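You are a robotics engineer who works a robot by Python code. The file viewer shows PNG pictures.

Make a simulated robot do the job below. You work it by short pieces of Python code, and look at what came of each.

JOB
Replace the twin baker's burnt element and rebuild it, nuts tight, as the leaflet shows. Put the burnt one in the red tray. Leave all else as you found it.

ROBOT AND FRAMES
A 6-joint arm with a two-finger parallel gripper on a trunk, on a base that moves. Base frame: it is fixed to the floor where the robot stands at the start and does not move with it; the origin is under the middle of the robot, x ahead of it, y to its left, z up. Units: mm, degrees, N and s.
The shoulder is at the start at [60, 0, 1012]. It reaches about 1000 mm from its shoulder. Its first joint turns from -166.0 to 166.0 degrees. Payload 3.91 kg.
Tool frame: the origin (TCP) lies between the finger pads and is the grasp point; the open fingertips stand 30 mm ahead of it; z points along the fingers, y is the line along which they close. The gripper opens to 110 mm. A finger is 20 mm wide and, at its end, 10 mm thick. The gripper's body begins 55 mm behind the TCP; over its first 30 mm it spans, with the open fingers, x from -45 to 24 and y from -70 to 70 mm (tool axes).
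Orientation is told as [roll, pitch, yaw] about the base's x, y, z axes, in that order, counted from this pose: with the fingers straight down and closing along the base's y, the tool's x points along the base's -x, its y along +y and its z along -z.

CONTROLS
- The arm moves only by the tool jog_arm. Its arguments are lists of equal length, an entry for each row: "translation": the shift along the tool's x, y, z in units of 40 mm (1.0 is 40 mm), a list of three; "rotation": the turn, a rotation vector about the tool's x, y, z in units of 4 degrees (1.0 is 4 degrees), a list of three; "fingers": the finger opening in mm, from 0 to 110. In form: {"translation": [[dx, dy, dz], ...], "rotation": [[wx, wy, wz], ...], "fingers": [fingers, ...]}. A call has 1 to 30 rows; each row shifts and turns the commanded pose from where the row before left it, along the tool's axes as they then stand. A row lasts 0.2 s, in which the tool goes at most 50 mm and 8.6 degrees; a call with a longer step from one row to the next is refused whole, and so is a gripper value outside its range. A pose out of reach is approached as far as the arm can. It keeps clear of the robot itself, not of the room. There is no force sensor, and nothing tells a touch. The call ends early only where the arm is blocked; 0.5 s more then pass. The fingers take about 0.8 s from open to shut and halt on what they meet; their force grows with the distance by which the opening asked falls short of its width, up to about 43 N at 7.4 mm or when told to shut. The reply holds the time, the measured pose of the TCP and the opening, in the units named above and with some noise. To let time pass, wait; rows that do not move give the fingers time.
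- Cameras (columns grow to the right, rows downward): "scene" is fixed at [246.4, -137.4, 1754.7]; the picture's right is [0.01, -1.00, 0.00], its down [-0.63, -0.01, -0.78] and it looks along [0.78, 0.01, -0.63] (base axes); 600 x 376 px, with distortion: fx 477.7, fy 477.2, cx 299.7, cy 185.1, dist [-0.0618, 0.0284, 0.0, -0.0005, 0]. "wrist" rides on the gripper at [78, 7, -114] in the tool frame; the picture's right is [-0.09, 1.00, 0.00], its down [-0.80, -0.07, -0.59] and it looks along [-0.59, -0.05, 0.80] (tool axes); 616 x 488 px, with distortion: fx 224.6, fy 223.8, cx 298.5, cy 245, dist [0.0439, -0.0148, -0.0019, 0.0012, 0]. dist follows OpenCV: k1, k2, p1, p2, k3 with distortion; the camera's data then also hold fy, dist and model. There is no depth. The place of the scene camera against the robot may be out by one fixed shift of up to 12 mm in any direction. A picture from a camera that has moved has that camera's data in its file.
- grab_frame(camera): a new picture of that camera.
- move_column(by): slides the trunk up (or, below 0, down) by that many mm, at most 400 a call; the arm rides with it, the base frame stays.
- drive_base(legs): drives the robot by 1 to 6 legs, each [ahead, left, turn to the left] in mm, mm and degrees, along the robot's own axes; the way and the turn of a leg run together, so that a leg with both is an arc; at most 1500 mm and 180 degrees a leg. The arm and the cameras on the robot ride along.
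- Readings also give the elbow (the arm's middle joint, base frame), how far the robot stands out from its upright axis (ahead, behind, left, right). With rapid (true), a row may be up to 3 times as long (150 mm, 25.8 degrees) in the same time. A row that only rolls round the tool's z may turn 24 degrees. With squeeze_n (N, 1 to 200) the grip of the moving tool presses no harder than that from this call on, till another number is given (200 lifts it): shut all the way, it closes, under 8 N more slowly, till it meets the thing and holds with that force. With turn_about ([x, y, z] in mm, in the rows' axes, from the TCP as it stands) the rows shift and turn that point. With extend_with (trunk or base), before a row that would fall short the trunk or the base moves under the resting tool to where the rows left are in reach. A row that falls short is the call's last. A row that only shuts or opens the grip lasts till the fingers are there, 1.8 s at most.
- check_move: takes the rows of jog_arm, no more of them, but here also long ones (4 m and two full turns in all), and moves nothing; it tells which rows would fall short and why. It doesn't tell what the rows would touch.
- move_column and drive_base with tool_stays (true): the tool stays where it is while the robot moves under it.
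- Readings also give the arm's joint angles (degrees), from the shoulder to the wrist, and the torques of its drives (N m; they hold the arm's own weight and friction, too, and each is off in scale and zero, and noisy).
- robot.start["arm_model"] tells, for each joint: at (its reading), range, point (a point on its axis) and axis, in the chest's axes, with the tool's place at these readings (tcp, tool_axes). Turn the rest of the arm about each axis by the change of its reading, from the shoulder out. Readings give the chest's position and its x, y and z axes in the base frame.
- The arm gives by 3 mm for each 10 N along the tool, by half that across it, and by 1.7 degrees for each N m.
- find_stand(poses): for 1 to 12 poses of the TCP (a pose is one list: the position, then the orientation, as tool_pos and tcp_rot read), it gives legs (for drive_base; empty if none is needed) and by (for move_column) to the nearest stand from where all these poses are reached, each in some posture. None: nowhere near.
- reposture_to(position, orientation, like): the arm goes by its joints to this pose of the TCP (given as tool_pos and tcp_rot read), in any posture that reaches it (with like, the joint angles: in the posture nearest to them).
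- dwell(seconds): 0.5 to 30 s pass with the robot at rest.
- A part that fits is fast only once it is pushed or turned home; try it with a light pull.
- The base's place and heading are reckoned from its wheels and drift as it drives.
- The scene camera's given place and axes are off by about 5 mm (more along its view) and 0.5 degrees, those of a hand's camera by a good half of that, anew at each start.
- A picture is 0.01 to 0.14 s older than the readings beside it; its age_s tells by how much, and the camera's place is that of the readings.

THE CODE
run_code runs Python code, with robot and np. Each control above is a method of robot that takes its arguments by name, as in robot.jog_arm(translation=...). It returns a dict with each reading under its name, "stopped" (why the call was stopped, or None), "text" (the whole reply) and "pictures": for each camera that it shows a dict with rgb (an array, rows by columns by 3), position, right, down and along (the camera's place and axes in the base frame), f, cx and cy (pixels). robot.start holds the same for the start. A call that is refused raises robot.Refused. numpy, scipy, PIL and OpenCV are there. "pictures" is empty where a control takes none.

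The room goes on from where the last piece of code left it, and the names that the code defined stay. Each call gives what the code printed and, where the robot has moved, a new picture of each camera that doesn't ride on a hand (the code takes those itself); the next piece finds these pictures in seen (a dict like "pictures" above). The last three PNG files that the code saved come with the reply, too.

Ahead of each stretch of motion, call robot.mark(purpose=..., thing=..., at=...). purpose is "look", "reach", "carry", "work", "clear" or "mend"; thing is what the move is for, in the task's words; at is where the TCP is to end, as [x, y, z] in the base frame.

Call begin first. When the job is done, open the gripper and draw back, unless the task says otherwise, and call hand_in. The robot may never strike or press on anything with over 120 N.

Request:
begin()

```text
The code runs in /workdir/runs/start0.
clock: 0.0
tool_pos: [381.2, -313.4, 1117.1]
tcp_rot: [0.0, 0.0, 0.0]
width: 109.8
joint angles: [35.9, 19.6, 0.0, 80.4, 0.0, 80.0, -35.9]
joint torques: [-0.39, -19.17, 0.53, -6.41, -1.05, -0.02, -0.08]
elbow: [138.1, -60.8, 1433.7]
trunk travel left (down, up): [-427.0, 113.0]
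robot x, y, heading: [3.9, 0.8, -0.1]
stands out: [469.0, 280.0, 280.0, 383.0]
chest position: [0.7, -1.0, 1012.1]
chest axes: [[1.0, 0.0, -0.0005], [0.0, 1.0, 0.0008], [0.0005, -0.0008, 1.0]]
at 0 s; pictures: scene
```

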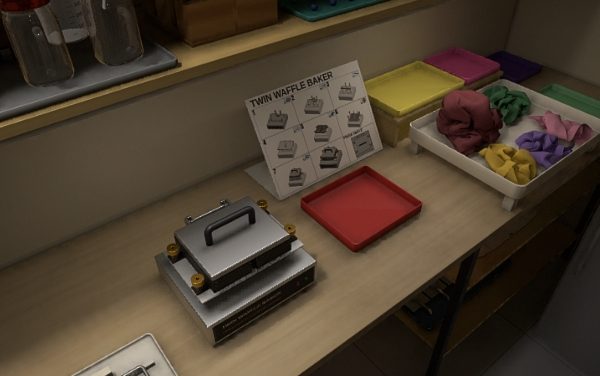

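```python
from PIL import Image
import cv2, json
print({k:(v if k not in('pictures',) else list(v.keys())) for k,v in robot.start.items()})
s=robot.grab_frame(camera='scene')
print(s['text'])
p=s['pictures']['scene']
print({k:v for k,v in p.items() if k!='rgb'})
Image.fromarray(p['rgb']).resize((1800,1128),Image.LANCZOS).save('scene.png')
w=robot.grab_frame(camera='wrist')
p=w['pictures']['wrist']
print({k:v for k,v in p.items() if k!='rgb'})
Image.fromarray(p['rgb']).resize((1232,976),Image.LANCZOS).save('wrist.png')
```

```text
{'stopped': None, 'text': 'clock: 0.0\ntool_pos: [381.2, -313.4, 1117.1]\ntcp_rot: [0.0, 0.0, 0.0]\nwidth: 109.8\njoint angles: [35.9, 19.6, 0.0, 80.4, 0.0, 80.0, -35.9]\njoint torques: [-0.39, -19.17, 0.53, -6.41, -1.05, -0.02, -0.08]\nelbow: [138.1, -60.8, 1433.7]\ntrunk travel left (down, up): [-427.0, 113.0]\nrobot x, y, heading: [3.9, 0.8, -0.1]\nstands out: [469.0, 280.0, 280.0, 383.0]\nchest position: [0.7, -1.0, 1012.1]\nchest axes: [[1.0, 0.0, -0.0005], [0.0, 1.0, 0.0008], [0.0005, -0.0008, 1.0]]', 'clock': 0.0, 'tool_pos': [381.2, -313.4, 1117.1], 'tcp_rot': [0.0, 0.0, 0.0], 'width': 109.8, 'joint angles': [35.9, 19.6, 0.0, 80.4, 0.0, 80.0, -35.9], 'joint torques': [-0.39, -19.17, 0.53, -6.41, -1.05, -0.02, -0.08], 'elbow': [138.1, -60.8, 1433.7], 'trunk travel left (down, up)': [-427.0, 113.0], 'robot x, y, heading': [3.9, 0.8, -0.1], 'stands out': [469.0, 280.0, 280.0, 383.0], 'chest position': [0.7, -1.0, 1012.1], 'chest axes': [[1.0, 0.0, -0.0005], [0.0, 1.0, 0.0008], [0.0005, -0.0008, 1.0]], 'pictures': ['scene', 'wrist'], 'arm_model': {'at': [35.88, 19.61, 0.0, 80.37, -0.01, 80.02, -35.88], 'range': [[-164.0, 164.0], [-84.0, 118.0], [0.0, 0.0], [2.0, 152.0], [-164.0, 164.0], [-115.0, 115.0], [-172.0, 172.0]], 'point': [[59.6, 0.7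, -179.9], [59.5, 0.8, 0.1], [94.5, -24.5, 121.7], [138.1, -55.8, 422.1], [223.0, -117.3, 352.9], [380.2, -311.4, 310.7], [380.2, -311.4, 240.7]], 'axis': [[0.0005, -0.0008, -1.0], [0.5861, 0.8102, -0.0004], [0.0, 0.0, 0.0], [0.5861, 0.8102, -0.0004], [0.798, -0.5774, -0.1725], [0.5861, 0.8102, -0.0005], [0.0004, -0.0008, -1.0]], 'slides': [False, False, False, False, False, False, False], 'tcp': [380.3, -311.5, 105.7], 'tool_axes': [[-1.0, 0.0001, -0.0004], [0.0001, 1.0, -0.0008], [0.0004, -0.0008, -1.0]]}}
taken
{'position': array([ 246.4, -137.4, 1754.7]), 'right': array([ 0.0114, -0.9999,  0.    ]), 'down': array([-0.6293, -0.0072, -0.7771]), 'along': array([ 0.7771,  0.0089, -0.6294]), 'f': 477.7, 'cx': 299.7, 'cy': 185.1, 'fy': 477.2, 'dist': array([-0.0618,  0.0284,  0.    , -0.0005,  0.    ]), 'model': 'radial', 'age_s': 0.104}
{'position': array([ 304.7, -306.7, 1229.8]), 'right': array([8.92e-02, 9.96e-01, 9.00e-04]), 'down': array([ 0.8012, -0.0723,  0.594 ]), 'along': array([ 0.5917, -0.0522, -0.8045]), 'f': 224.6, 'cx': 298.5, 'cy': 245.0, 'fy': 223.8, 'dist': array([ 0.0439, -0.0148, -0.0019,  0.0012,  0.    ]), 'model': 'radial', 'age_s': 0.109}
at 0 s; pictures: scene.png, wrist.png
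```

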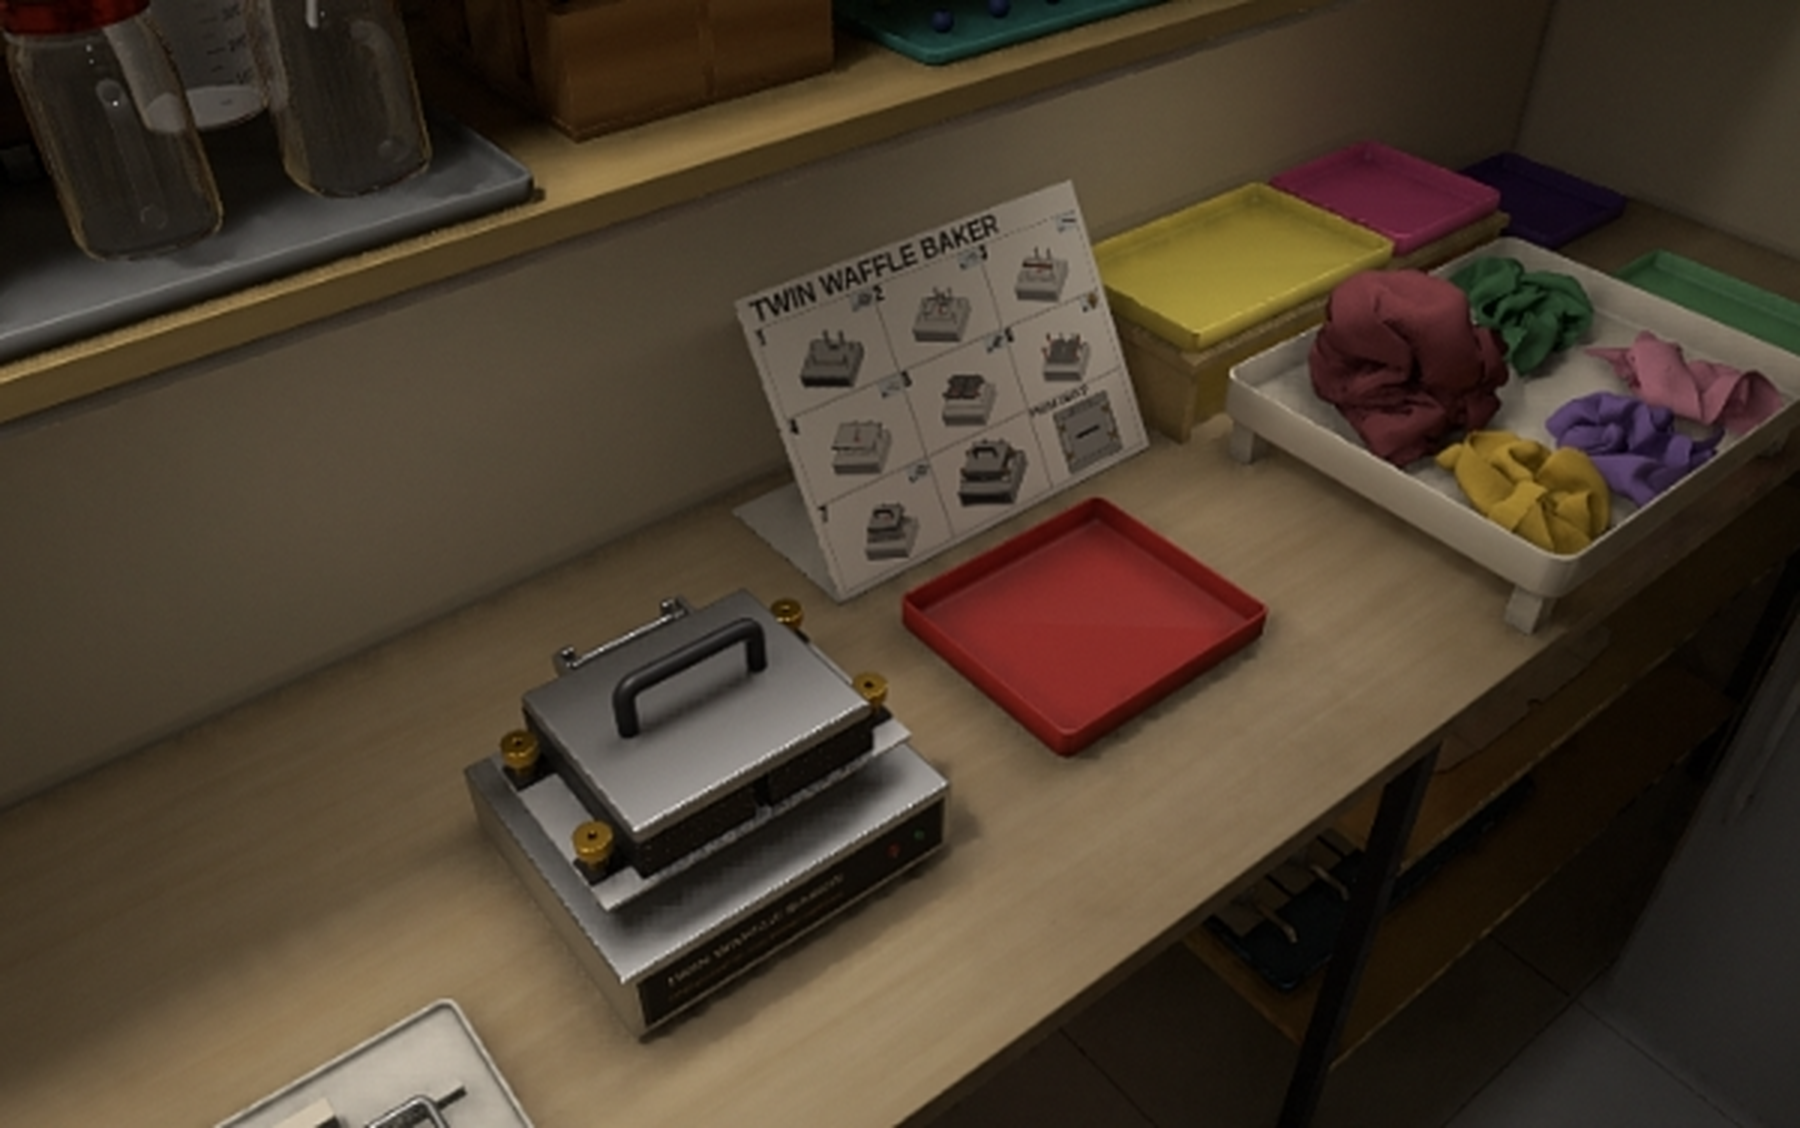

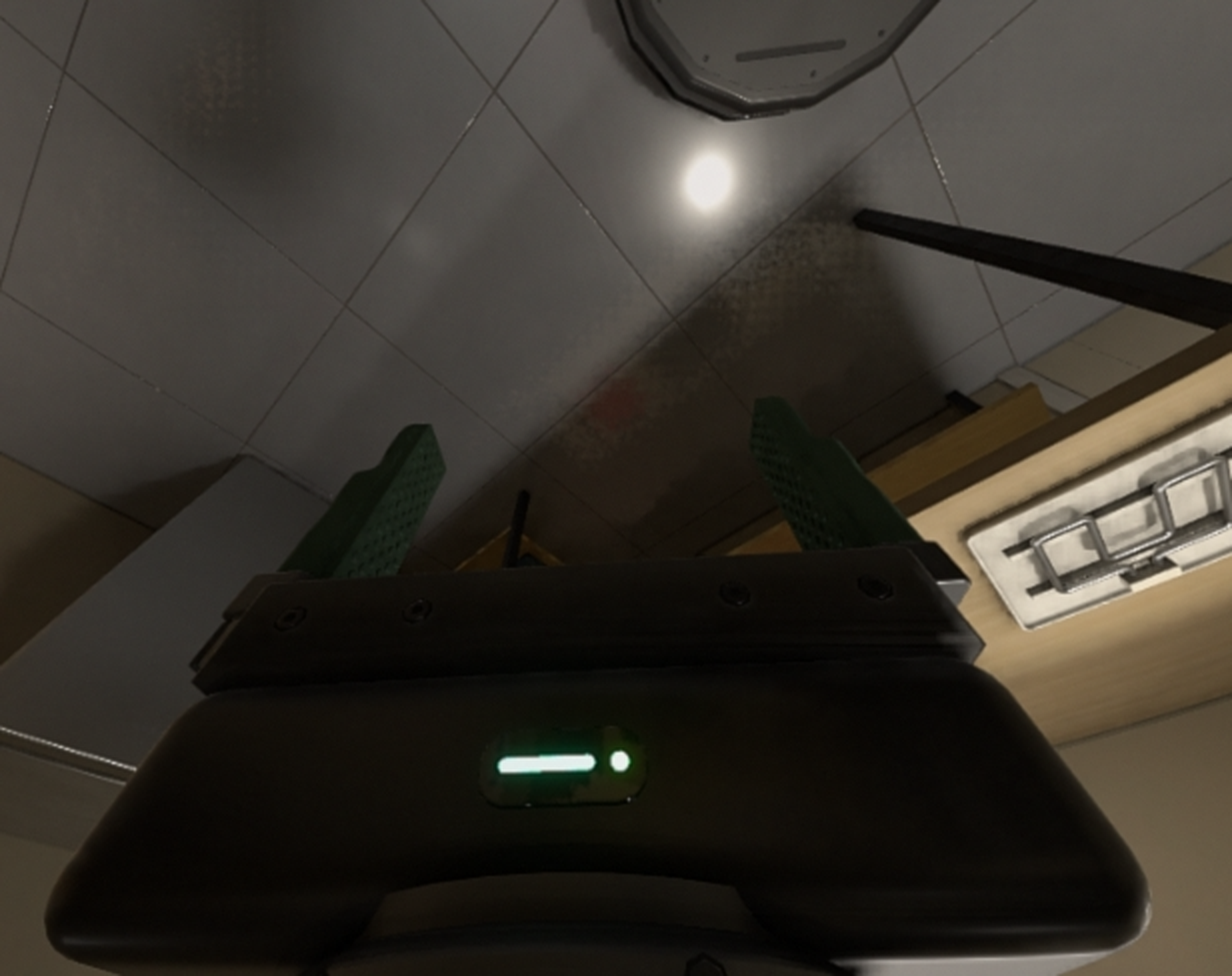

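```python
def avg(cam,n=8):
    ims=[];
    for i in range(n):
        p=robot.grab_frame(camera=cam)['pictures'][cam]; ims.append(p['rgb'].astype(np.float32))
    q=dict(p); q['rgb']=np.mean(ims,0); return q
def crop(p,x0,y0,x1,y1,s,name,gain=1.0,gam=1.0,rot=False):
    im=p['rgb'][y0:y1,x0:x1].astype(np.float32)
    im=cv2.resize(im,None,fx=s,fy=s,interpolation=cv2.INTER_CUBIC)
    im=np.clip(im*gain/255,0,1)**gam*255
    if rot: im=im[::-1,::-1]
    Image.fromarray(im.astype(np.uint8)).save(name)
S0=avg('scene',16)
crop(S0,235,50,395,210,8,'leaf.png',1.7)
crop(S0,145,185,325,355,7,'baker.png',1.4,0.75)
```

```text
at 0 s; pictures: leaf.png, baker.png
```

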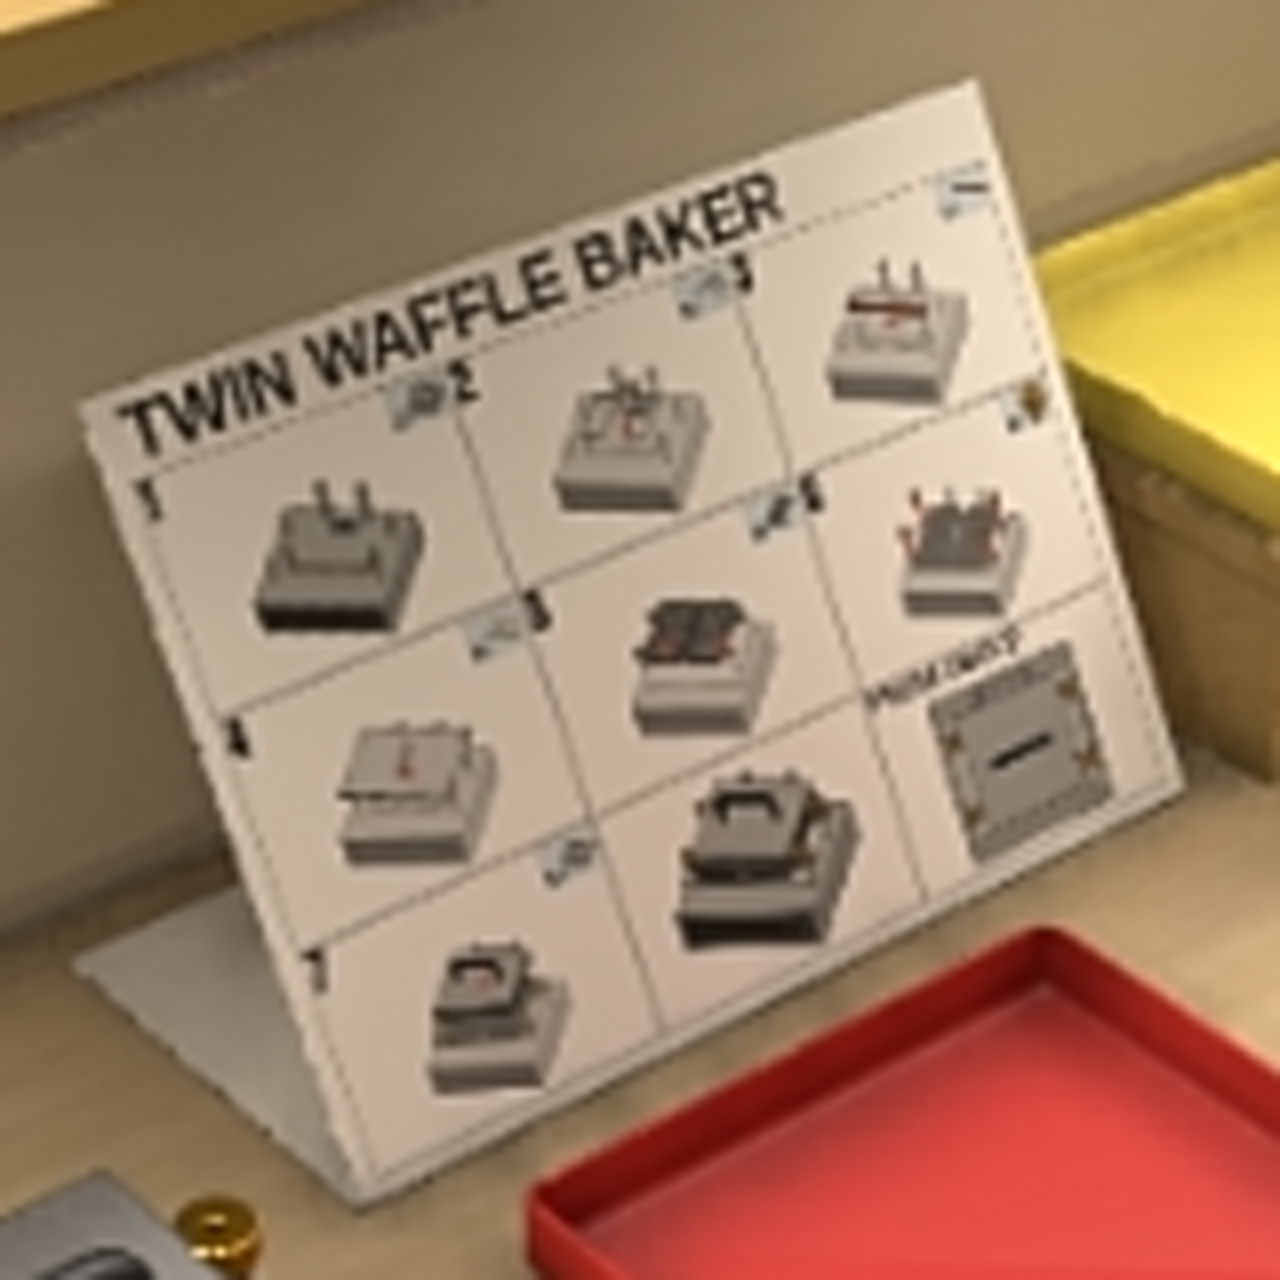

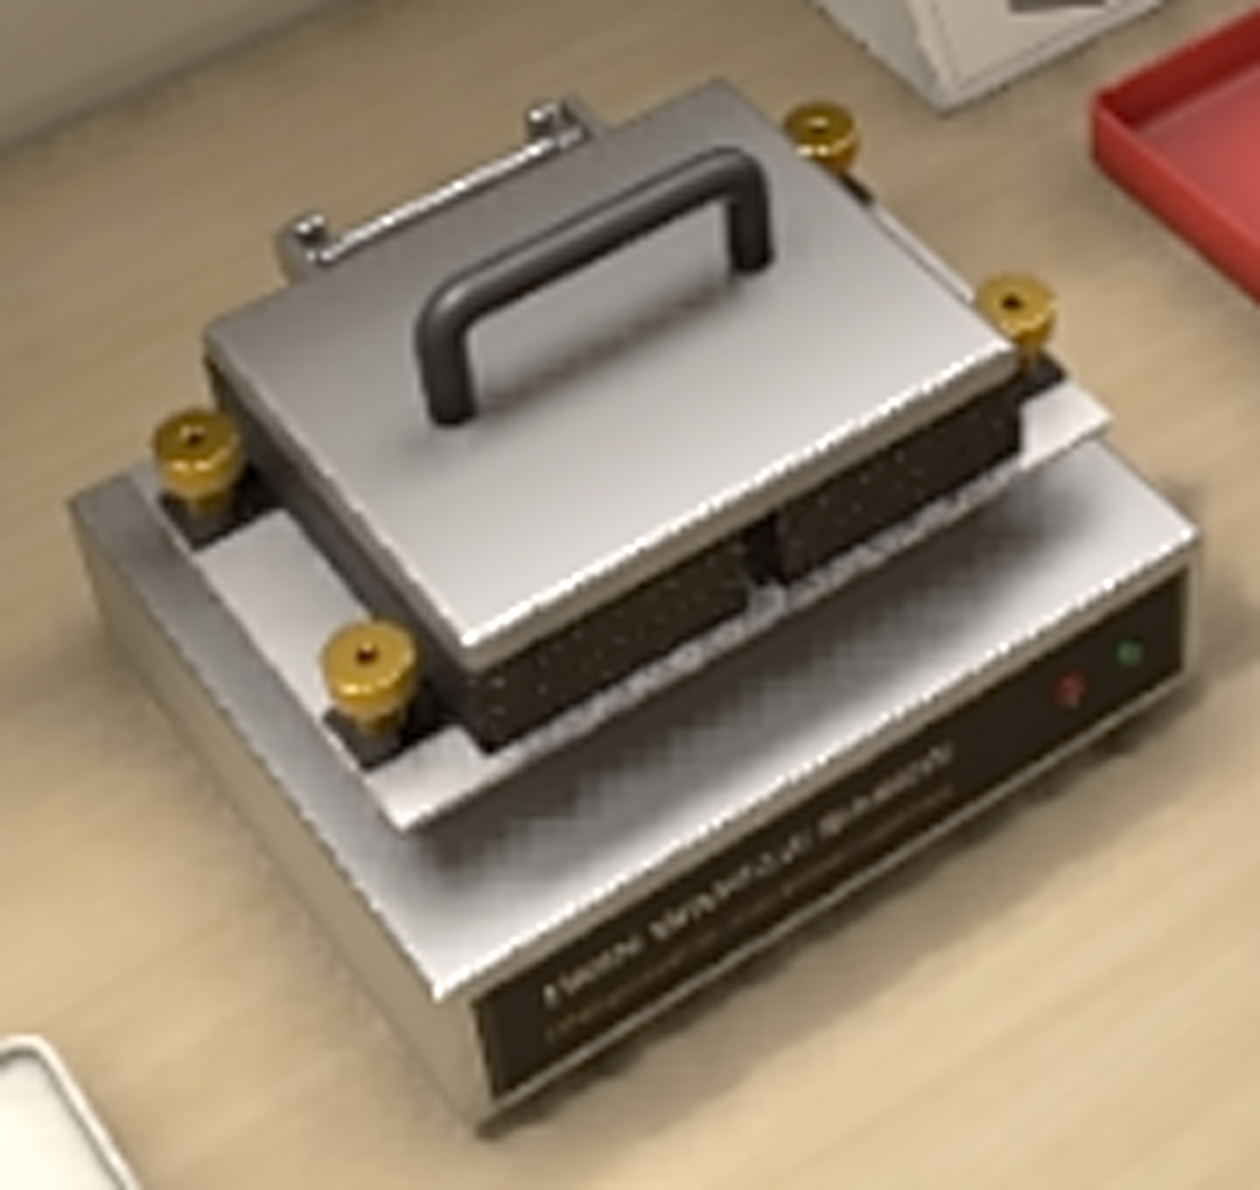

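```python
from scipy.spatial.transform import Rotation as Rot
np.set_printoptions(precision=2,suppress=True,linewidth=160)
def KK(p): return np.array([[p['f'],0,p['cx']],[0,p['fy'],p['cy']],[0,0,1.]])
def RR(p):
    M=np.array([p['right'],p['down'],p['along']],float).T
    u,s,vt=np.linalg.svd(M); return u@vt
def ray(p,u,v):
    x=cv2.undistortPointsIter(np.array([[[u,v]]],float),KK(p),np.array(p['dist'],float),None,None,(3,50,1e-9))[0,0]
    d=RR(p)@np.array([x[0],x[1],1.]); return np.array(p['position'],float),d/np.linalg.norm(d)
def onz(p,u,v,z):
    o,d=ray(p,u,v); return o+d*(z-o[2])/d[2]
def proj(p,X):
    X=np.atleast_2d(np.array(X,float)); Y=(X-p['position'])@RR(p)
    return cv2.projectPoints(Y,np.zeros(3),np.zeros(3),KK(p),np.array(p['dist'],float))[0][:,0]
def tri(*obs):
    A=np.zeros((3,3));b=np.zeros(3);rs=[]
    for p,u,v in obs:
        o,d=ray(p,u,v);M=np.eye(3)-np.outer(d,d);A+=M;b+=M@o;rs.append((o,M))
    X=np.linalg.solve(A,b); return X,np.array([np.linalg.norm(M@(X-o)) for o,M in rs])
W0=avg('wrist',12)
crop(W0,466,180,616,330,8,'w.png',1.0,rot=False)
crop(S0,60,316,200,376,8,'s.png',1.3)
print(tri((S0,148,333),(W0,512.5,314)))
```

```text
(array([841.41, 195.95, 859.93]), array([4.77, 4.77]))
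at 0 s; pictures: w.png, s.png
```

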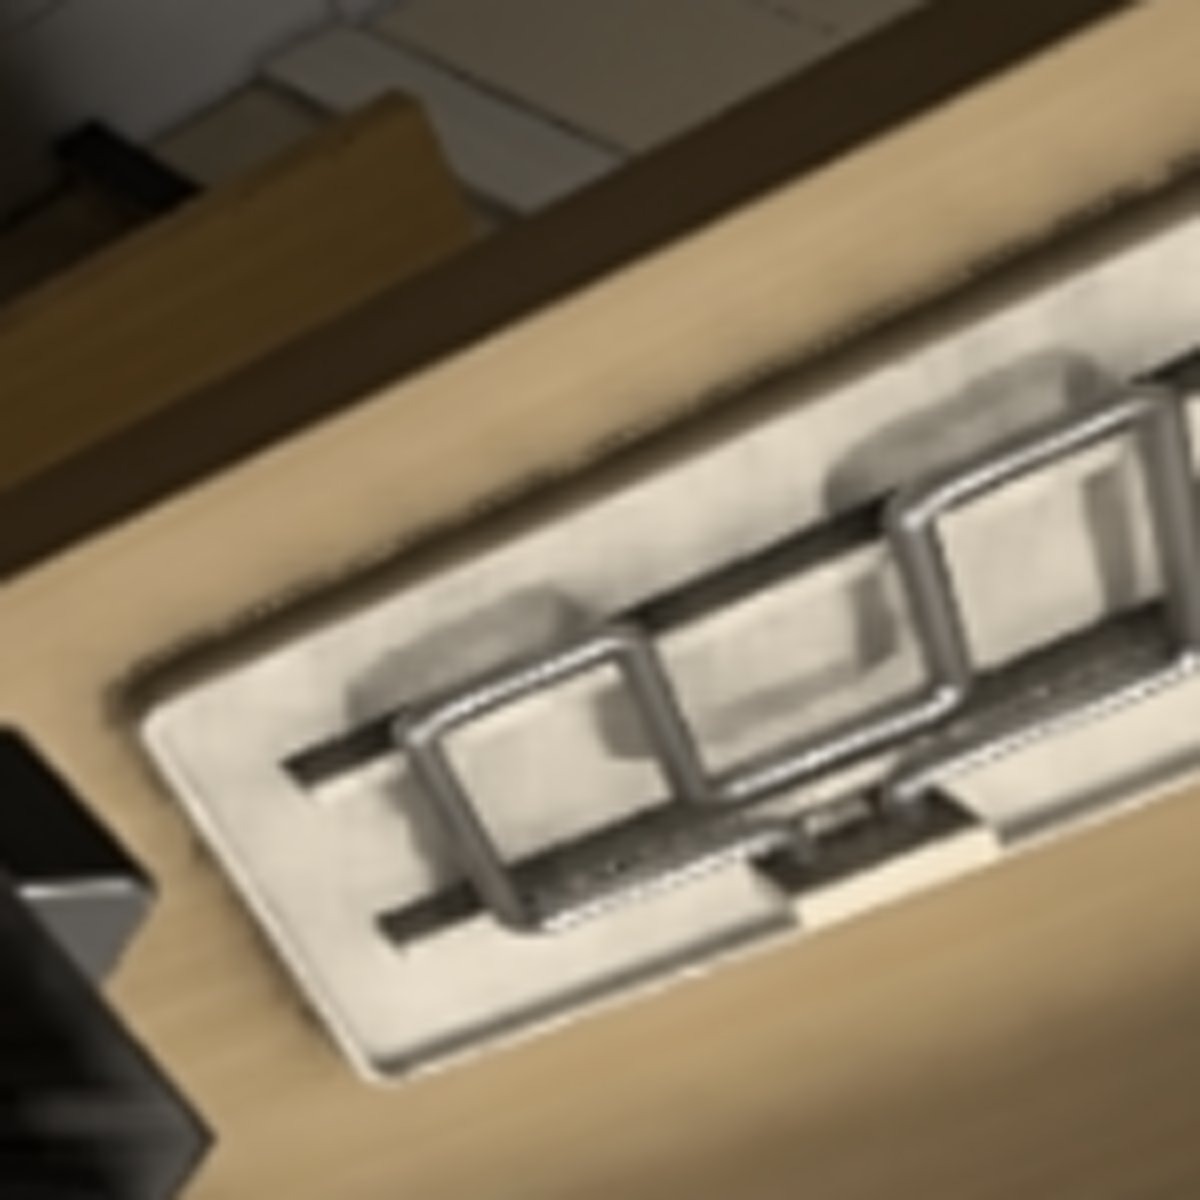

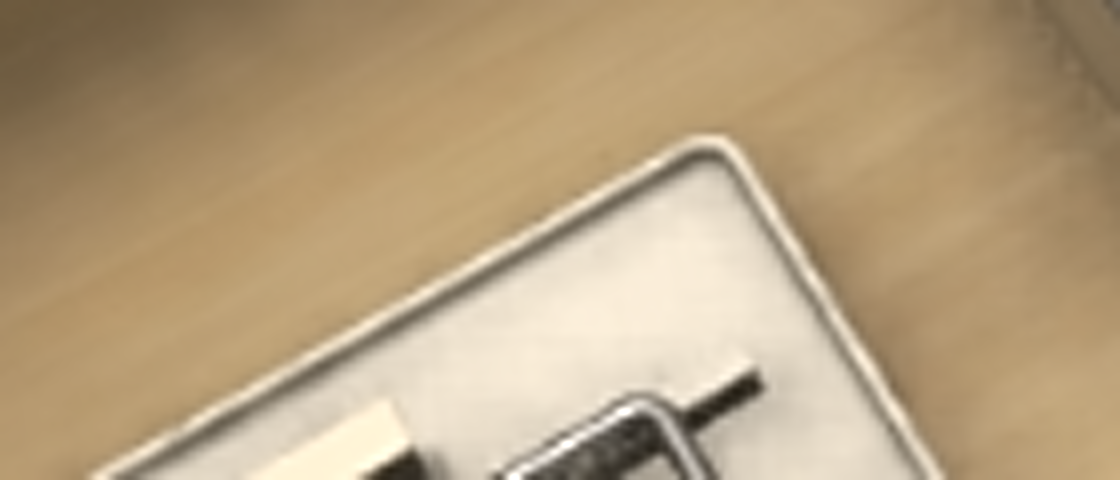

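```python
def ortho(p,z,x0,x1,y0,y1,s=1.0,T=None,gain=1.3,gam=0.8,grid=100):
    # picture up = +x, left = +y (in the frame T)
    xs=np.arange(x1,x0,-1/s); ys=np.arange(y1,y0,-1/s)
    X,Y=np.meshgrid(xs,ys,indexing='ij'); P=np.stack([X,Y,np.full_like(X,z)],-1).reshape(-1,3)
    if T is not None: P=P@T[:3,:3].T+T[:3,3]
    C=(P-p['position'])@RR(p); a=C[:,0]/C[:,2]; b=C[:,1]/C[:,2]; r2=a*a+b*b
    k1,k2,p1,p2,k3=p['dist']; f=1+k1*r2+k2*r2*r2
    u=(a*f+2*p1*a*b+p2*(r2+2*a*a))*p['f']+p['cx']; v=(b*f+p1*(r2+2*b*b)+2*p2*a*b)*p['fy']+p['cy']
    bad=(C[:,2]<1)|(r2>4); u[bad]=-10; v[bad]=-10
    im=cv2.remap(p['rgb'].astype(np.float32),u.reshape(X.shape).astype(np.float32),v.reshape(X.shape).astype(np.float32),cv2.INTER_CUBIC)
    im=(np.clip(im*gain/255,0,1)**gam*255).astype(np.uint8).copy()
    if grid:
        ov=im.copy()
        for x in np.arange(np.ceil(x0/grid)*grid,x1,grid):
            r=int(round((x1-x)*s)); cv2.line(ov,(0,r),(im.shape[1],r),(0,255,255),1); cv2.putText(im,'%d'%x,(2,r-2),0,0.45,(0,255,255),1);cv2.putText(ov,'%d'%x,(2,r-2),0,0.45,(0,255,255),1)
        for y in np.arange(np.ceil(y0/grid)*grid,y1,grid):
            c=int(round((y1-y)*s)); cv2.line(ov,(c,0),(c,im.shape[0]),(0,255,255),1); cv2.putText(im,'%d'%y,(c+2,12),0,0.45,(0,255,255),1);cv2.putText(ov,'%d'%y,(c+2,12),0,0.45,(0,255,255),1)
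        im=cv2.addWeighted(im,0.7,ov,0.3,0)
    return im
def sv(im,name): Image.fromarray(im).save(name)
print(tri((S0,60+708/8-.44,316+138/8-.44),(W0,466+378/8-.44,180+1080/8-.44)))
print(tri((S0,60+755/8-.44,316+368/8-.44),(W0,466+390/8-.44,180+948/8-.44)))
a=ortho(S0,850,300,1800,-1000,700,0.8); b=ortho(W0,850,300,1800,-1000,700,0.8)
m=a.max(2)<90
m=cv2.erode((ortho(dict(S0,rgb=np.full_like(S0['rgb'],255)),850,300,1800,-1000,700,0.8,grid=0)[...,0]>200).astype(np.uint8),np.ones((3,3)))>0
b[m]=a[m]; sv(b,'o.png')
```

```text
(array([840.73, 195.09, 861.93]), array([4.95, 4.95]))
(array([770.22, 164.63, 865.72]), array([4.71, 4.71]))
at 0 s; pictures: o.png
```

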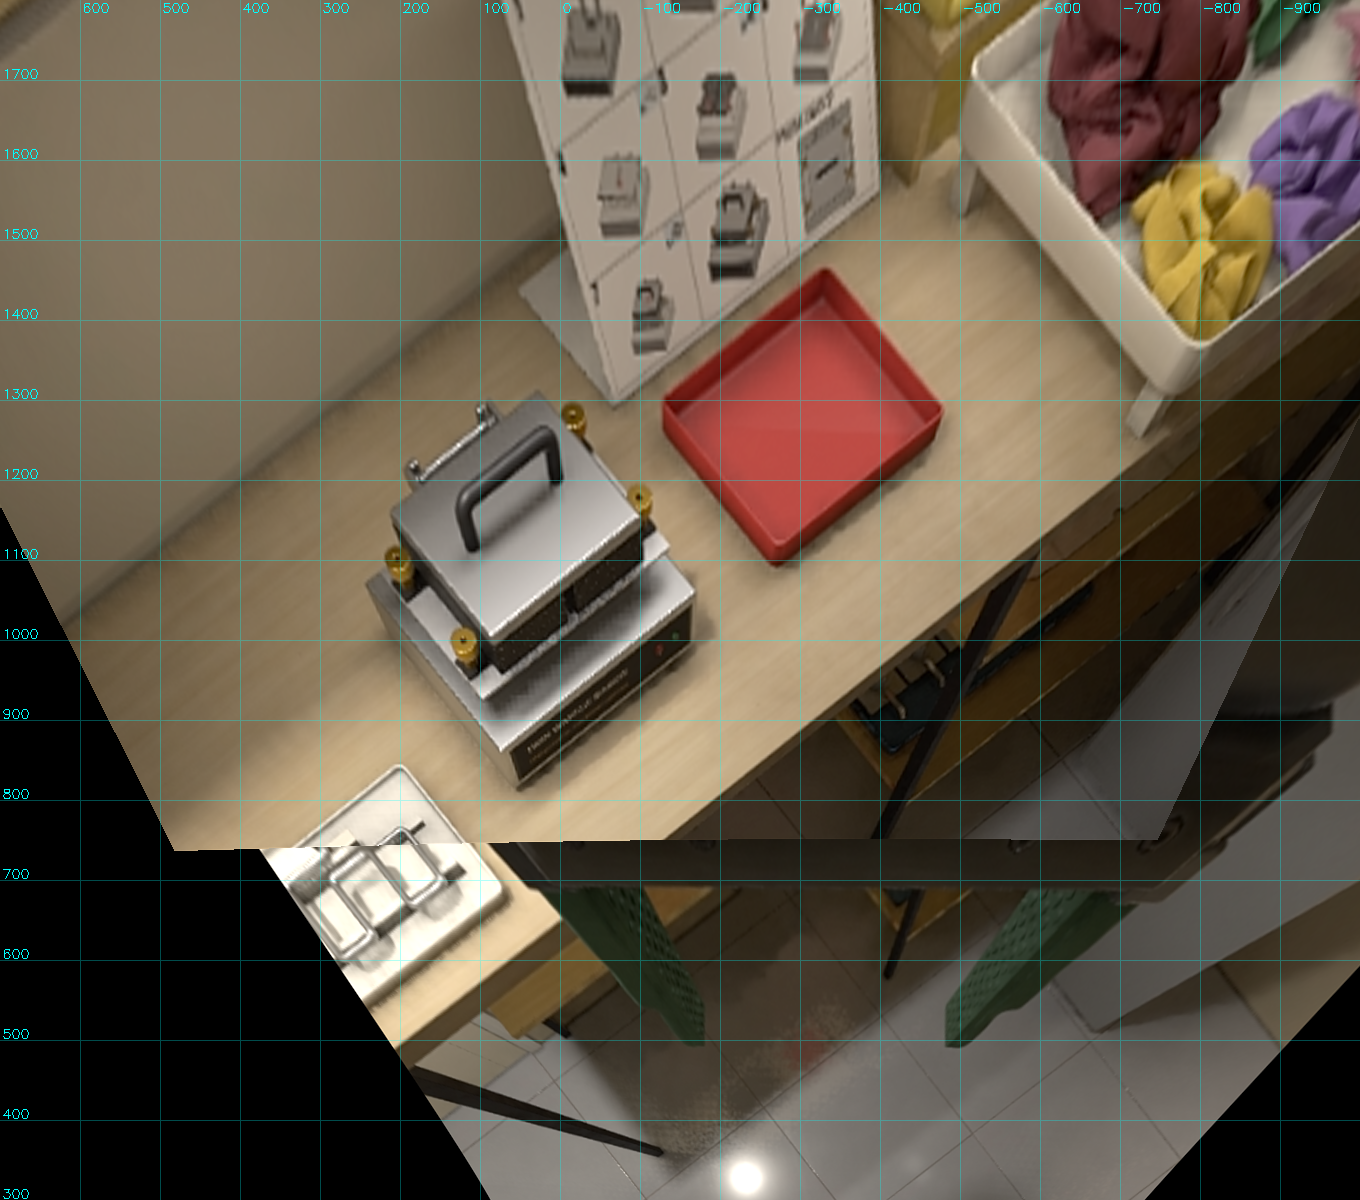

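```python
e=[onz(S0,u/3,v/3,850) for u,v in [(920,1126),(1440,738)]]+[onz(W0,466+u/8,180+v/8,850) for u,v in [(0,585),(1140,0)]]
e=np.array(e);print(e)
c=np.polyfit(e[:,1],e[:,0],1);print(np.degrees(np.arctan(-c[0])))
th=np.radians(37.7)
def B(P):
    P=np.array(P);return np.array([P[0]*np.cos(th)+P[1]*np.sin(th),-P[0]*np.sin(th)+P[1]*np.cos(th),P[2]])
print([B(x) for x in e])
print('cabinet',B(onz(W0,122,228,0)),B(onz(W0,0,333,0)),B(onz(W0,165,250,0)))
print('legs',B(onz(W0,430,108,0)),B(onz(W0,262,247,0)))
print('wall',B(onz(S0,0,270,850)),B(onz(S0,250,160,850)))
def onplane(p,u,v,n,d):
    o,r=ray(p,u,v);return o+r*(d-np.dot(n,o))/np.dot(n,r)
U=np.array([np.cos(th),np.sin(th),0]);V=np.array([-np.sin(th),np.cos(th),0])
bl=B(onz(S0,235+355/8,50+1212/8,850));br=B(onz(S0,235+1185/8,50+785/8,850));print(bl,br)
print(B(onplane(S0,235+80/8,50+402/8,V,bl[1])),B(onplane(S0,235+972/8,50+78/8,V,br[1])))
for uu in (850,900,950,1000): print('shelf',B(onplane(S0,0,141,U,uu)),B(onplane(S0,0,127,U,uu)),B(onplane(S0,400,10,U,uu)))
print('cam',B(S0['position']))
fl=B(onz(S0,145+485/7,185+1135/7,850));print(fl)
for nm,(u,v) in dict(topFL=(440,995)).items(): print(nm,B(onplane(S0,145+u/7,185+v/7,U,fl[0])))
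```

```text
[[ 749.63 -145.86  850.  ]
 [1114.91 -600.24  850.  ]
 [ 637.88   19.71  850.  ]
 [ 496.3   201.11  850.  ]]
37.621384146253675
[array([ 503.92, -573.83,  850.  ]), array([  515.08, -1156.72,   850.  ]), array([ 516.76, -374.49,  850.  ]), array([ 515.67, -144.38,  850.  ])]
cabinet [ -136.93 -1774.98     0.  ] [ -410.83 -3772.82     0.  ] [  131.41 -1744.65     0.  ]
legs [555.47 -67.53   0.  ] [  563.   -1240.19     0.  ]
wall [1185.11 -127.72  850.  ] [1201.61 -882.09  850.  ]
[ 977.79 -840.18  850.  ] [  991.46 -1272.78   850.  ]
[1129.53 -840.18 1112.88] [ 1150.52 -1272.78  1107.03]
shelf [ 850.   -254.48 1364.53] [ 850.   -262.33 1386.18] [  850.   -1106.9   1383.15]
shelf [ 900.   -254.15 1338.13] [ 900.   -262.52 1361.25] [  900.   -1164.24  1358.02]
shelf [ 950.   -253.82 1311.74] [ 950.   -262.72 1336.31] [  950.   -1221.57  1332.88]
shelf [1000.   -253.49 1285.34] [1000.   -262.92 1311.38] [ 1000.   -1278.91  1307.74]
cam [ 110.93 -259.39 1754.7 ]
[ 673.48 -455.85  850.  ]
topFL [ 673.48 -451.27  927.25]
at 0 s; pictures: none, as the robot has not moved
```

```python
tgt=200*U-620*V-np.array([3.9,0.8,0]);t=np.radians(37.8)
Vm=np.array([[np.sin(t)/t,-(1-np.cos(t))/t],[(1-np.cos(t))/t,np.sin(t)/t]])
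al=np.linalg.solve(Vm,tgt[:2]);print(tgt,al)
end=581*U-933*V
robot.mark(purpose='reach',thing='twin baker',at=[float(end[0]),float(end[1]),1117.])
r=robot.drive_base(legs=[[float(al[0]),float(al[1]),37.8]]);print(r['text'])
S1=avg('scene',8);print({k:v for k,v in S1.items() if k!='rgb'})
W1=avg('wrist',8);crop(W1,0,0,616,488,2,'w.png',rot=True)
```

```text
[ 533.49 -369.05    0.  ] [ 392.26 -531.55]
clock: 3.8
tool_pos: [1035.5, -400.3, 1116.3]
tcp_rot: [0.1, 0.1, 37.3]
width: 109.8
joint angles: [35.9, 19.6, 0.0, 80.4, 0.0, 80.1, -35.9]
joint torques: [0.18, -17.99, 0.83, -7.15, -0.96, -0.1, -0.11]
elbow: [689.7, -345.5, 1435.1]
trunk travel left (down, up): [-427.0, 113.0]
robot x, y, heading: [546.3, -382.9, 37.2]
stands out: [469.0, 280.0, 280.0, 383.0]
chest position: [544.6, -382.0, 1010.9]
chest axes: [[0.7957, 0.6056, -0.0003], [-0.6056, 0.7957, 0.0006], [0.0006, -0.0003, 1.0]]
{'position': array([ 246.4, -137.4, 1754.7]), 'right': array([ 0.01, -1.  ,  0.  ]), 'down': array([-0.63, -0.01, -0.78]), 'along': array([ 0.78,  0.01, -0.63]), 'f': 477.7, 'cx': 299.7, 'cy': 185.1, 'fy': 477.2, 'dist': array([-0.06,  0.03,  0.  , -0.  ,  0.  ]), 'model': 'radial', 'age_s': 0.096}
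at 4 s; pictures: scene, w.png
```

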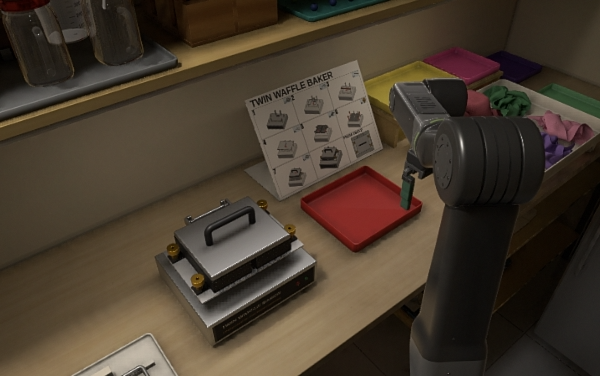

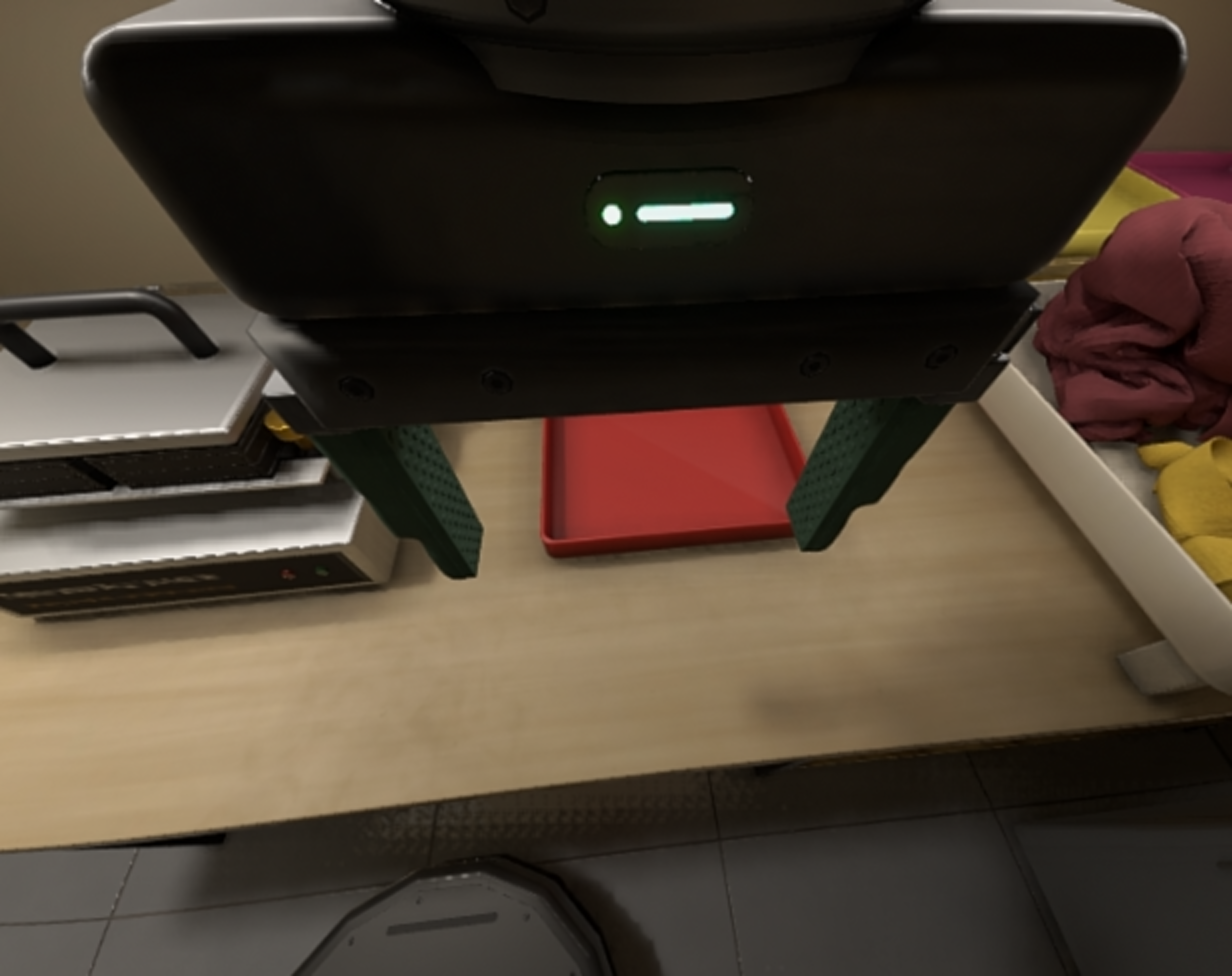

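```python
from scipy.spatial.transform import Slerp
RB=Rot.from_euler('z',37.7,degrees=True).as_matrix()   # bench -> base
R0=np.diag([-1.,1,-1])
def toB(p):
    q=dict(p)
    for k in('position','right','down','along'): q[k]=RB.T@np.array(p[k],float)
    return q
def ori(yaw=0,pitch=0,roll=0):
    # bench frame; pitch>0 tips the fingers forward (away from the camera side)
    return Rot.from_euler('z',yaw,degrees=True).as_matrix()@Rot.from_euler('y',-pitch,degrees=True).as_matrix()@Rot.from_euler('x',roll,degrees=True).as_matrix()@R0
def meas(r):
    return RB.T@np.array(r['tool_pos'],float), RB.T@Rot.from_euler('xyz',r['tcp_rot'],degrees=True).as_matrix()@R0
def ypr(R):
    e=Rot.from_matrix(R@R0).as_euler('xyz',degrees=True); return np.array([e[2],-e[1],e[0]])
class St: pass
C=St(); C.p,C.R=meas(r); C.w=110.; C.last=r
def mark(purpose,thing,at): robot.mark(purpose=purpose,thing=thing,at=[float(x) for x in RB@np.array(at,float)])
def plan(wps,v=200,w=36,blend=25,acc=None):
    # wps: (pos, R or None, width or None); returns poses each 0.2 s along a rounded path
    P=[C.p.copy()];Rs=[C.R.copy()];Ws=[C.w];Vs=[]
    for wp in wps:
        wp=list(wp)+[None]*(4-len(wp))
        P.append(np.array(wp[0],float) if wp[0] is not None else P[-1]);Rs.append(wp[1] if wp[1] is not None else Rs[-1]);Ws.append(wp[2] if wp[2] is not None else Ws[-1]);Vs.append(wp[3] or v)
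    T=[0]
    for i in range(len(wps)):
        a=np.degrees(np.linalg.norm(Rot.from_matrix(Rs[i].T@Rs[i+1]).as_rotvec()))
        T.append(T[-1]+max(np.linalg.norm(P[i+1]-P[i])/Vs[i],a/w,0.05))
    T=np.array(T);P=np.array(P);n=max(1,int(np.ceil(T[-1]/0.2)))
    ts=np.arange(1,n+1)/n*T[-1]; ts[-1]=T[-1]
    sl=Slerp(T,Rot.from_matrix(Rs)); out=[]
    f=lambda t:np.array([np.interp(t,T,P[:,k]) for k in range(3)])
    for t in ts:
        p=f(t)
        for i in range(1,len(T)-1):
            if not blend: break
            v0=(P[i]-P[i-1])/(T[i]-T[i-1]);v1=(P[i+1]-P[i])/(T[i+1]-T[i])
            h=min(blend/max(np.linalg.norm(v0),np.linalg.norm(v1),1e-6),(T[i]-T[i-1])/2,(T[i+1]-T[i])/2)
            if abs(t-T[i])<h: p=p+(v1-v0)*(h-abs(t-T[i]))**2/(4*h)
        out.append((p,sl(t).as_matrix(),float(np.interp(t,T,Ws))))
    return out
def rows(poses):
    p,R=C.p,C.R;tr=[];ro=[];fi=[]
    for q,Q,w in poses:
        tr.append([float(x) for x in R.T@(q-p)/40]);ro.append([float(x) for x in np.degrees(Rot.from_matrix(R.T@Q).as_rotvec())/4]);fi.append(float(np.clip(w,0,110)));p,R=q,Q
    return dict(translation=tr,rotation=ro,fingers=fi)
def show(r):
    p,R=meas(r)
    print('t%.1f'%r['clock'],'pos',p,'ypr',ypr(R),'err',p-C.p,np.degrees(Rot.from_matrix(R@C.R.T).as_rotvec()),'w',r['width'],'\n   J',r['joint angles'],'tq',r['joint torques'],'STOP: %s'%r['stopped'] if r['stopped'] else '')
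def run(poses,quiet=False,**kw):
    for i in range(0,len(poses),30):
        ch=poses[i:i+30]
        r=robot.jog_arm(**rows(ch),**kw);C.last=r
        C.p,C.R,C.w=ch[-1][0].copy(),ch[-1][1].copy(),ch[-1][2]
        if r['stopped']:
            show(r);print(r['text']);C.p,C.R=meas(r);raise RuntimeError('stopped')
    if not quiet: show(r)
    return r
def go(*wps,v=200,w=36,blend=25,quiet=False,**kw): return run(plan(wps,v,w,blend),quiet,**kw)
def chk(*wps):
    ps=[];p,R=C.p,C.R
    for wp in wps:
        p=np.array(wp[0],float);R=wp[1] if len(wp)>1 and wp[1] is not None else R;ps.append((p,R,C.w))
    print(robot.check_move(**rows(ps))['text'])
def wr(n=4): return toB(avg('wrist',n))
def sc(n=4): return toB(avg('scene',n))
def vw(p,name='w.png',s=2,gain=1.1,gam=0.8): crop(p,0,0,616,488,s,name,gain,gam,rot=True)
S0b,W0b,S1b,W1b=toB(S0),toB(W0),toB(S1),toB(W1)
print(C.p,ypr(C.R))
chk(([820,-1040,1090],ori(0,45)),([960,-1060,1084],ori(0,45)))
mark('look','leaflet',[820,-1040,1090])
go(([820,-1040,1090],ori(0,45)))
W2=wr(8);vw(W2)
```

```text
[ 574.52 -949.96 1116.3 ] [-0.4 -0.1  0.1]
every row is in reach
t6.2 pos [  820.32 -1038.45  1093.7 ] ypr [-0.2 45.1  0.1] err [0.32 1.55 3.7 ] [ 0.07 -0.1  -0.13] w 109.8 
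   J [38.2, 39.2, 0.0, 58.9, 35.4, 49.4, -54.0] tq [-0.88, -30.99, 1.39, -7.27, -0.34, -0.46, 0.06]
at 6 s; pictures: scene, w.png
```

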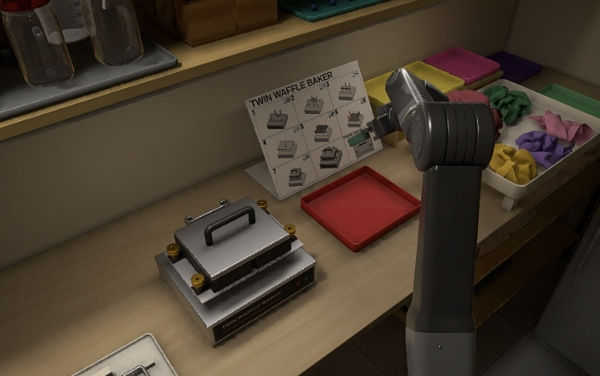

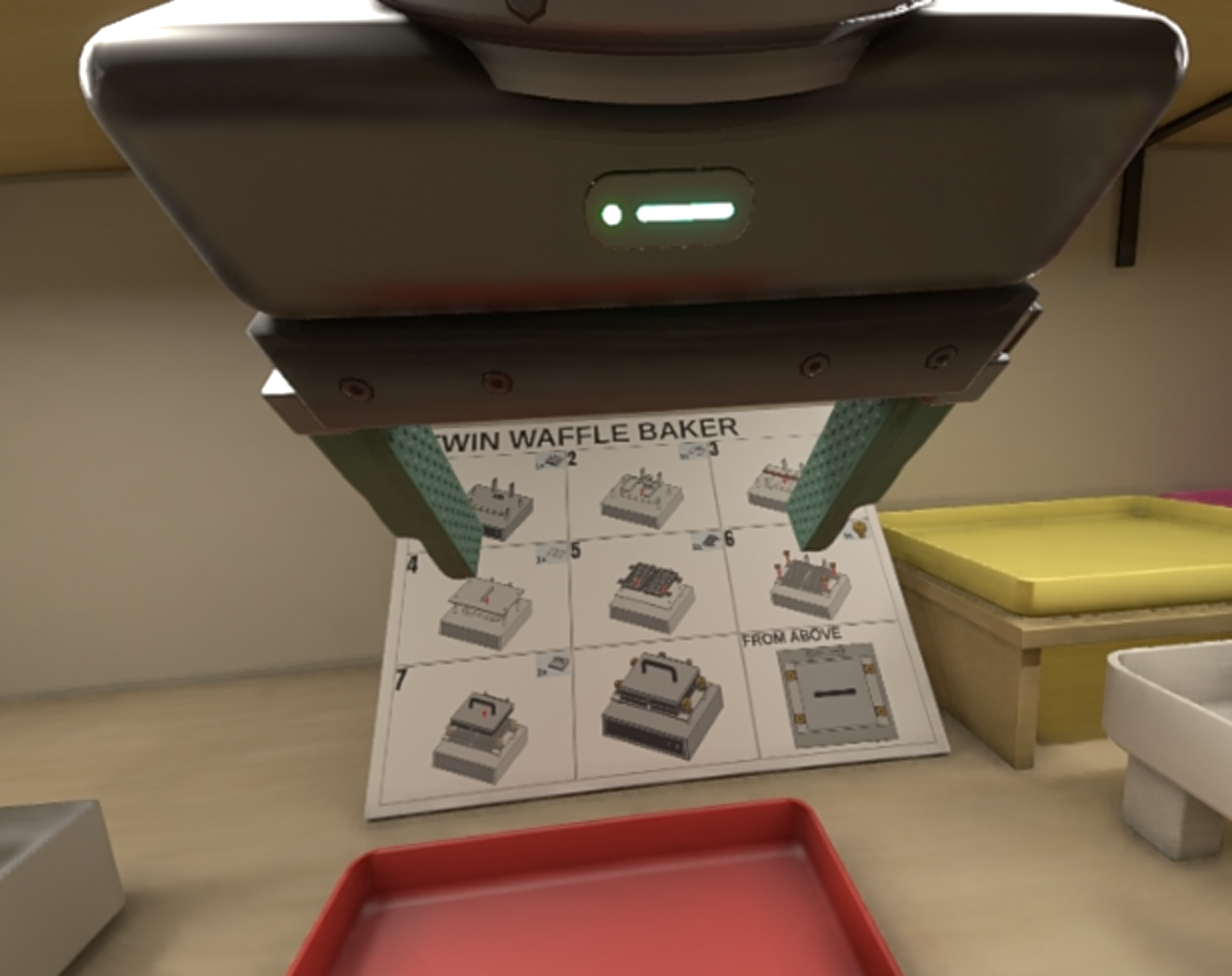

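```python
def un(x,y,s=2,x0=0,y0=0,x1=616,y1=488): return x1-(x+0.5)/s-0.5, y1-(y+0.5)/s-0.5   # pixel of a turned picture -> raw
def uc(x,y,s,x0,y0): return x0+(x+0.5)/s-0.5,y0+(y+0.5)/s-0.5
print(tri((S0b,*uc(355,1212,8,235,50)),(W2,*un(366,821))))
print(tri((S0b,*uc(1185,785,8,235,50)),(W2,*un(949,753))))
X=np.array([1.,0,0])
for q in [(0,177),(120,171),(1225,143)]: print(onplane(W2,*un(*q),X,1190))
print(onz(W2,*un(0,702),850),onz(W2,*un(370,660),850))
print('bracket',onplane(W2,*un(1126,266),X,1190))
CAMT=np.array([78,7,-114.])
print(W2['position'],C.p+C.R@CAMT, meas(r))
for i in range(5):
    q=toB(robot.grab_frame(camera='wrist')['pictures']['wrist']);print(q['position'],q['along']*100)
print(robot.grab_frame(camera='wrist').keys())
crop(W2,130,70,440,290,4,'w.png',1.2,1,rot=True)
```

```text
(array([ 985.65, -843.63,  845.49]), array([0.86, 0.86]))
(array([ 1016.77, -1299.8 ,   824.2 ]), array([2.05, 2.05]))
[1190.   -485.83 1377.85]
[1190.   -595.7  1376.66]
[ 1190.   -1730.99  1375.98]
[1201.24 -348.12  850.  ] [1214.5  -733.85  850.  ]
bracket [ 1190.   -1621.93  1249.79]
[  684.79 -1030.01  1117.9 ] [  684.24 -1033.    1115.46] (array([ 574.52, -949.96, 1116.3 ]), array([[-1.  ,  0.01, -0.  ],
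       [ 0.01,  1.  ,  0.  ],
       [ 0.  ,  0.  , -1.  ]]))
[  684.79 -1030.01  1117.9 ] [ 98.74  -5.67 -14.79]
[  684.79 -1030.01  1117.9 ] [ 98.74  -5.67 -14.79]
[  684.79 -1030.01  1117.9 ] [ 98.74  -5.67 -14.79]
[  684.79 -1030.01  1117.9 ] [ 98.74  -5.67 -14.79]
[  684.79 -1030.01  1117.9 ] [ 98.74  -5.67 -14.79]
dict_keys(['stopped', 'text', 'taken', 'pictures'])
at 6 s; pictures: w.png
```

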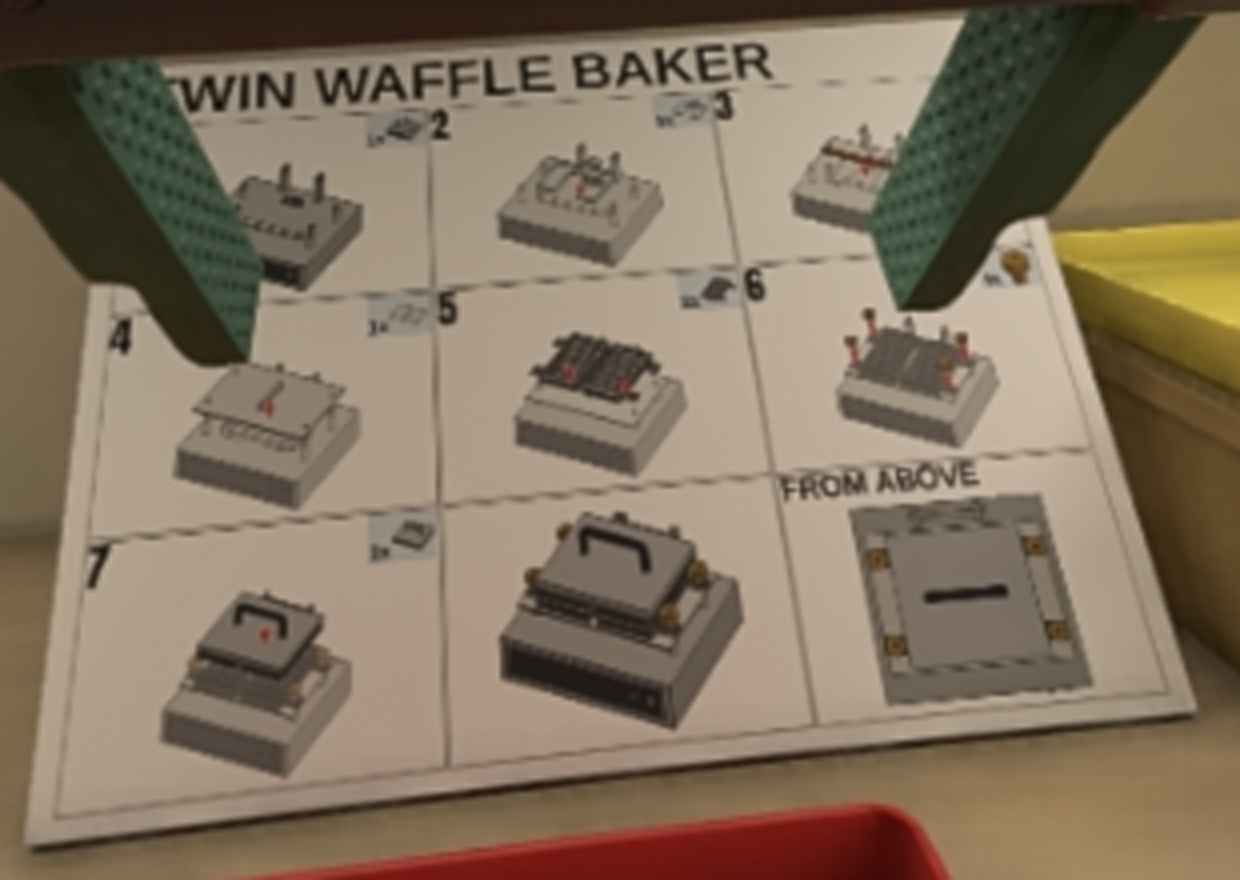

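```python
P=[1005,-1120,1085];Rr=ori(-8,62)
chk((P,Rr))
mark('look','leaflet',P)
go((P,Rr),v=180)
W3=wr(10);crop(W3,60,0,560,290,3,'w.png',1.15,1,rot=True)
```

```text
every row is in reach
t7.9 pos [ 1005.91 -1118.19  1085.6 ] ypr [-8.4 61.9  0.4] err [0.91 1.81 0.6 ] [ 0.2   0.07 -0.05] w 109.8 
   J [34.3, 63.4, 0.0, 22.7, 37.2, 41.1, -43.0] tq [0.07, -41.69, 1.08, -8.14, -0.24, -0.7, -0.11]
at 8 s; pictures: scene, w.png
```

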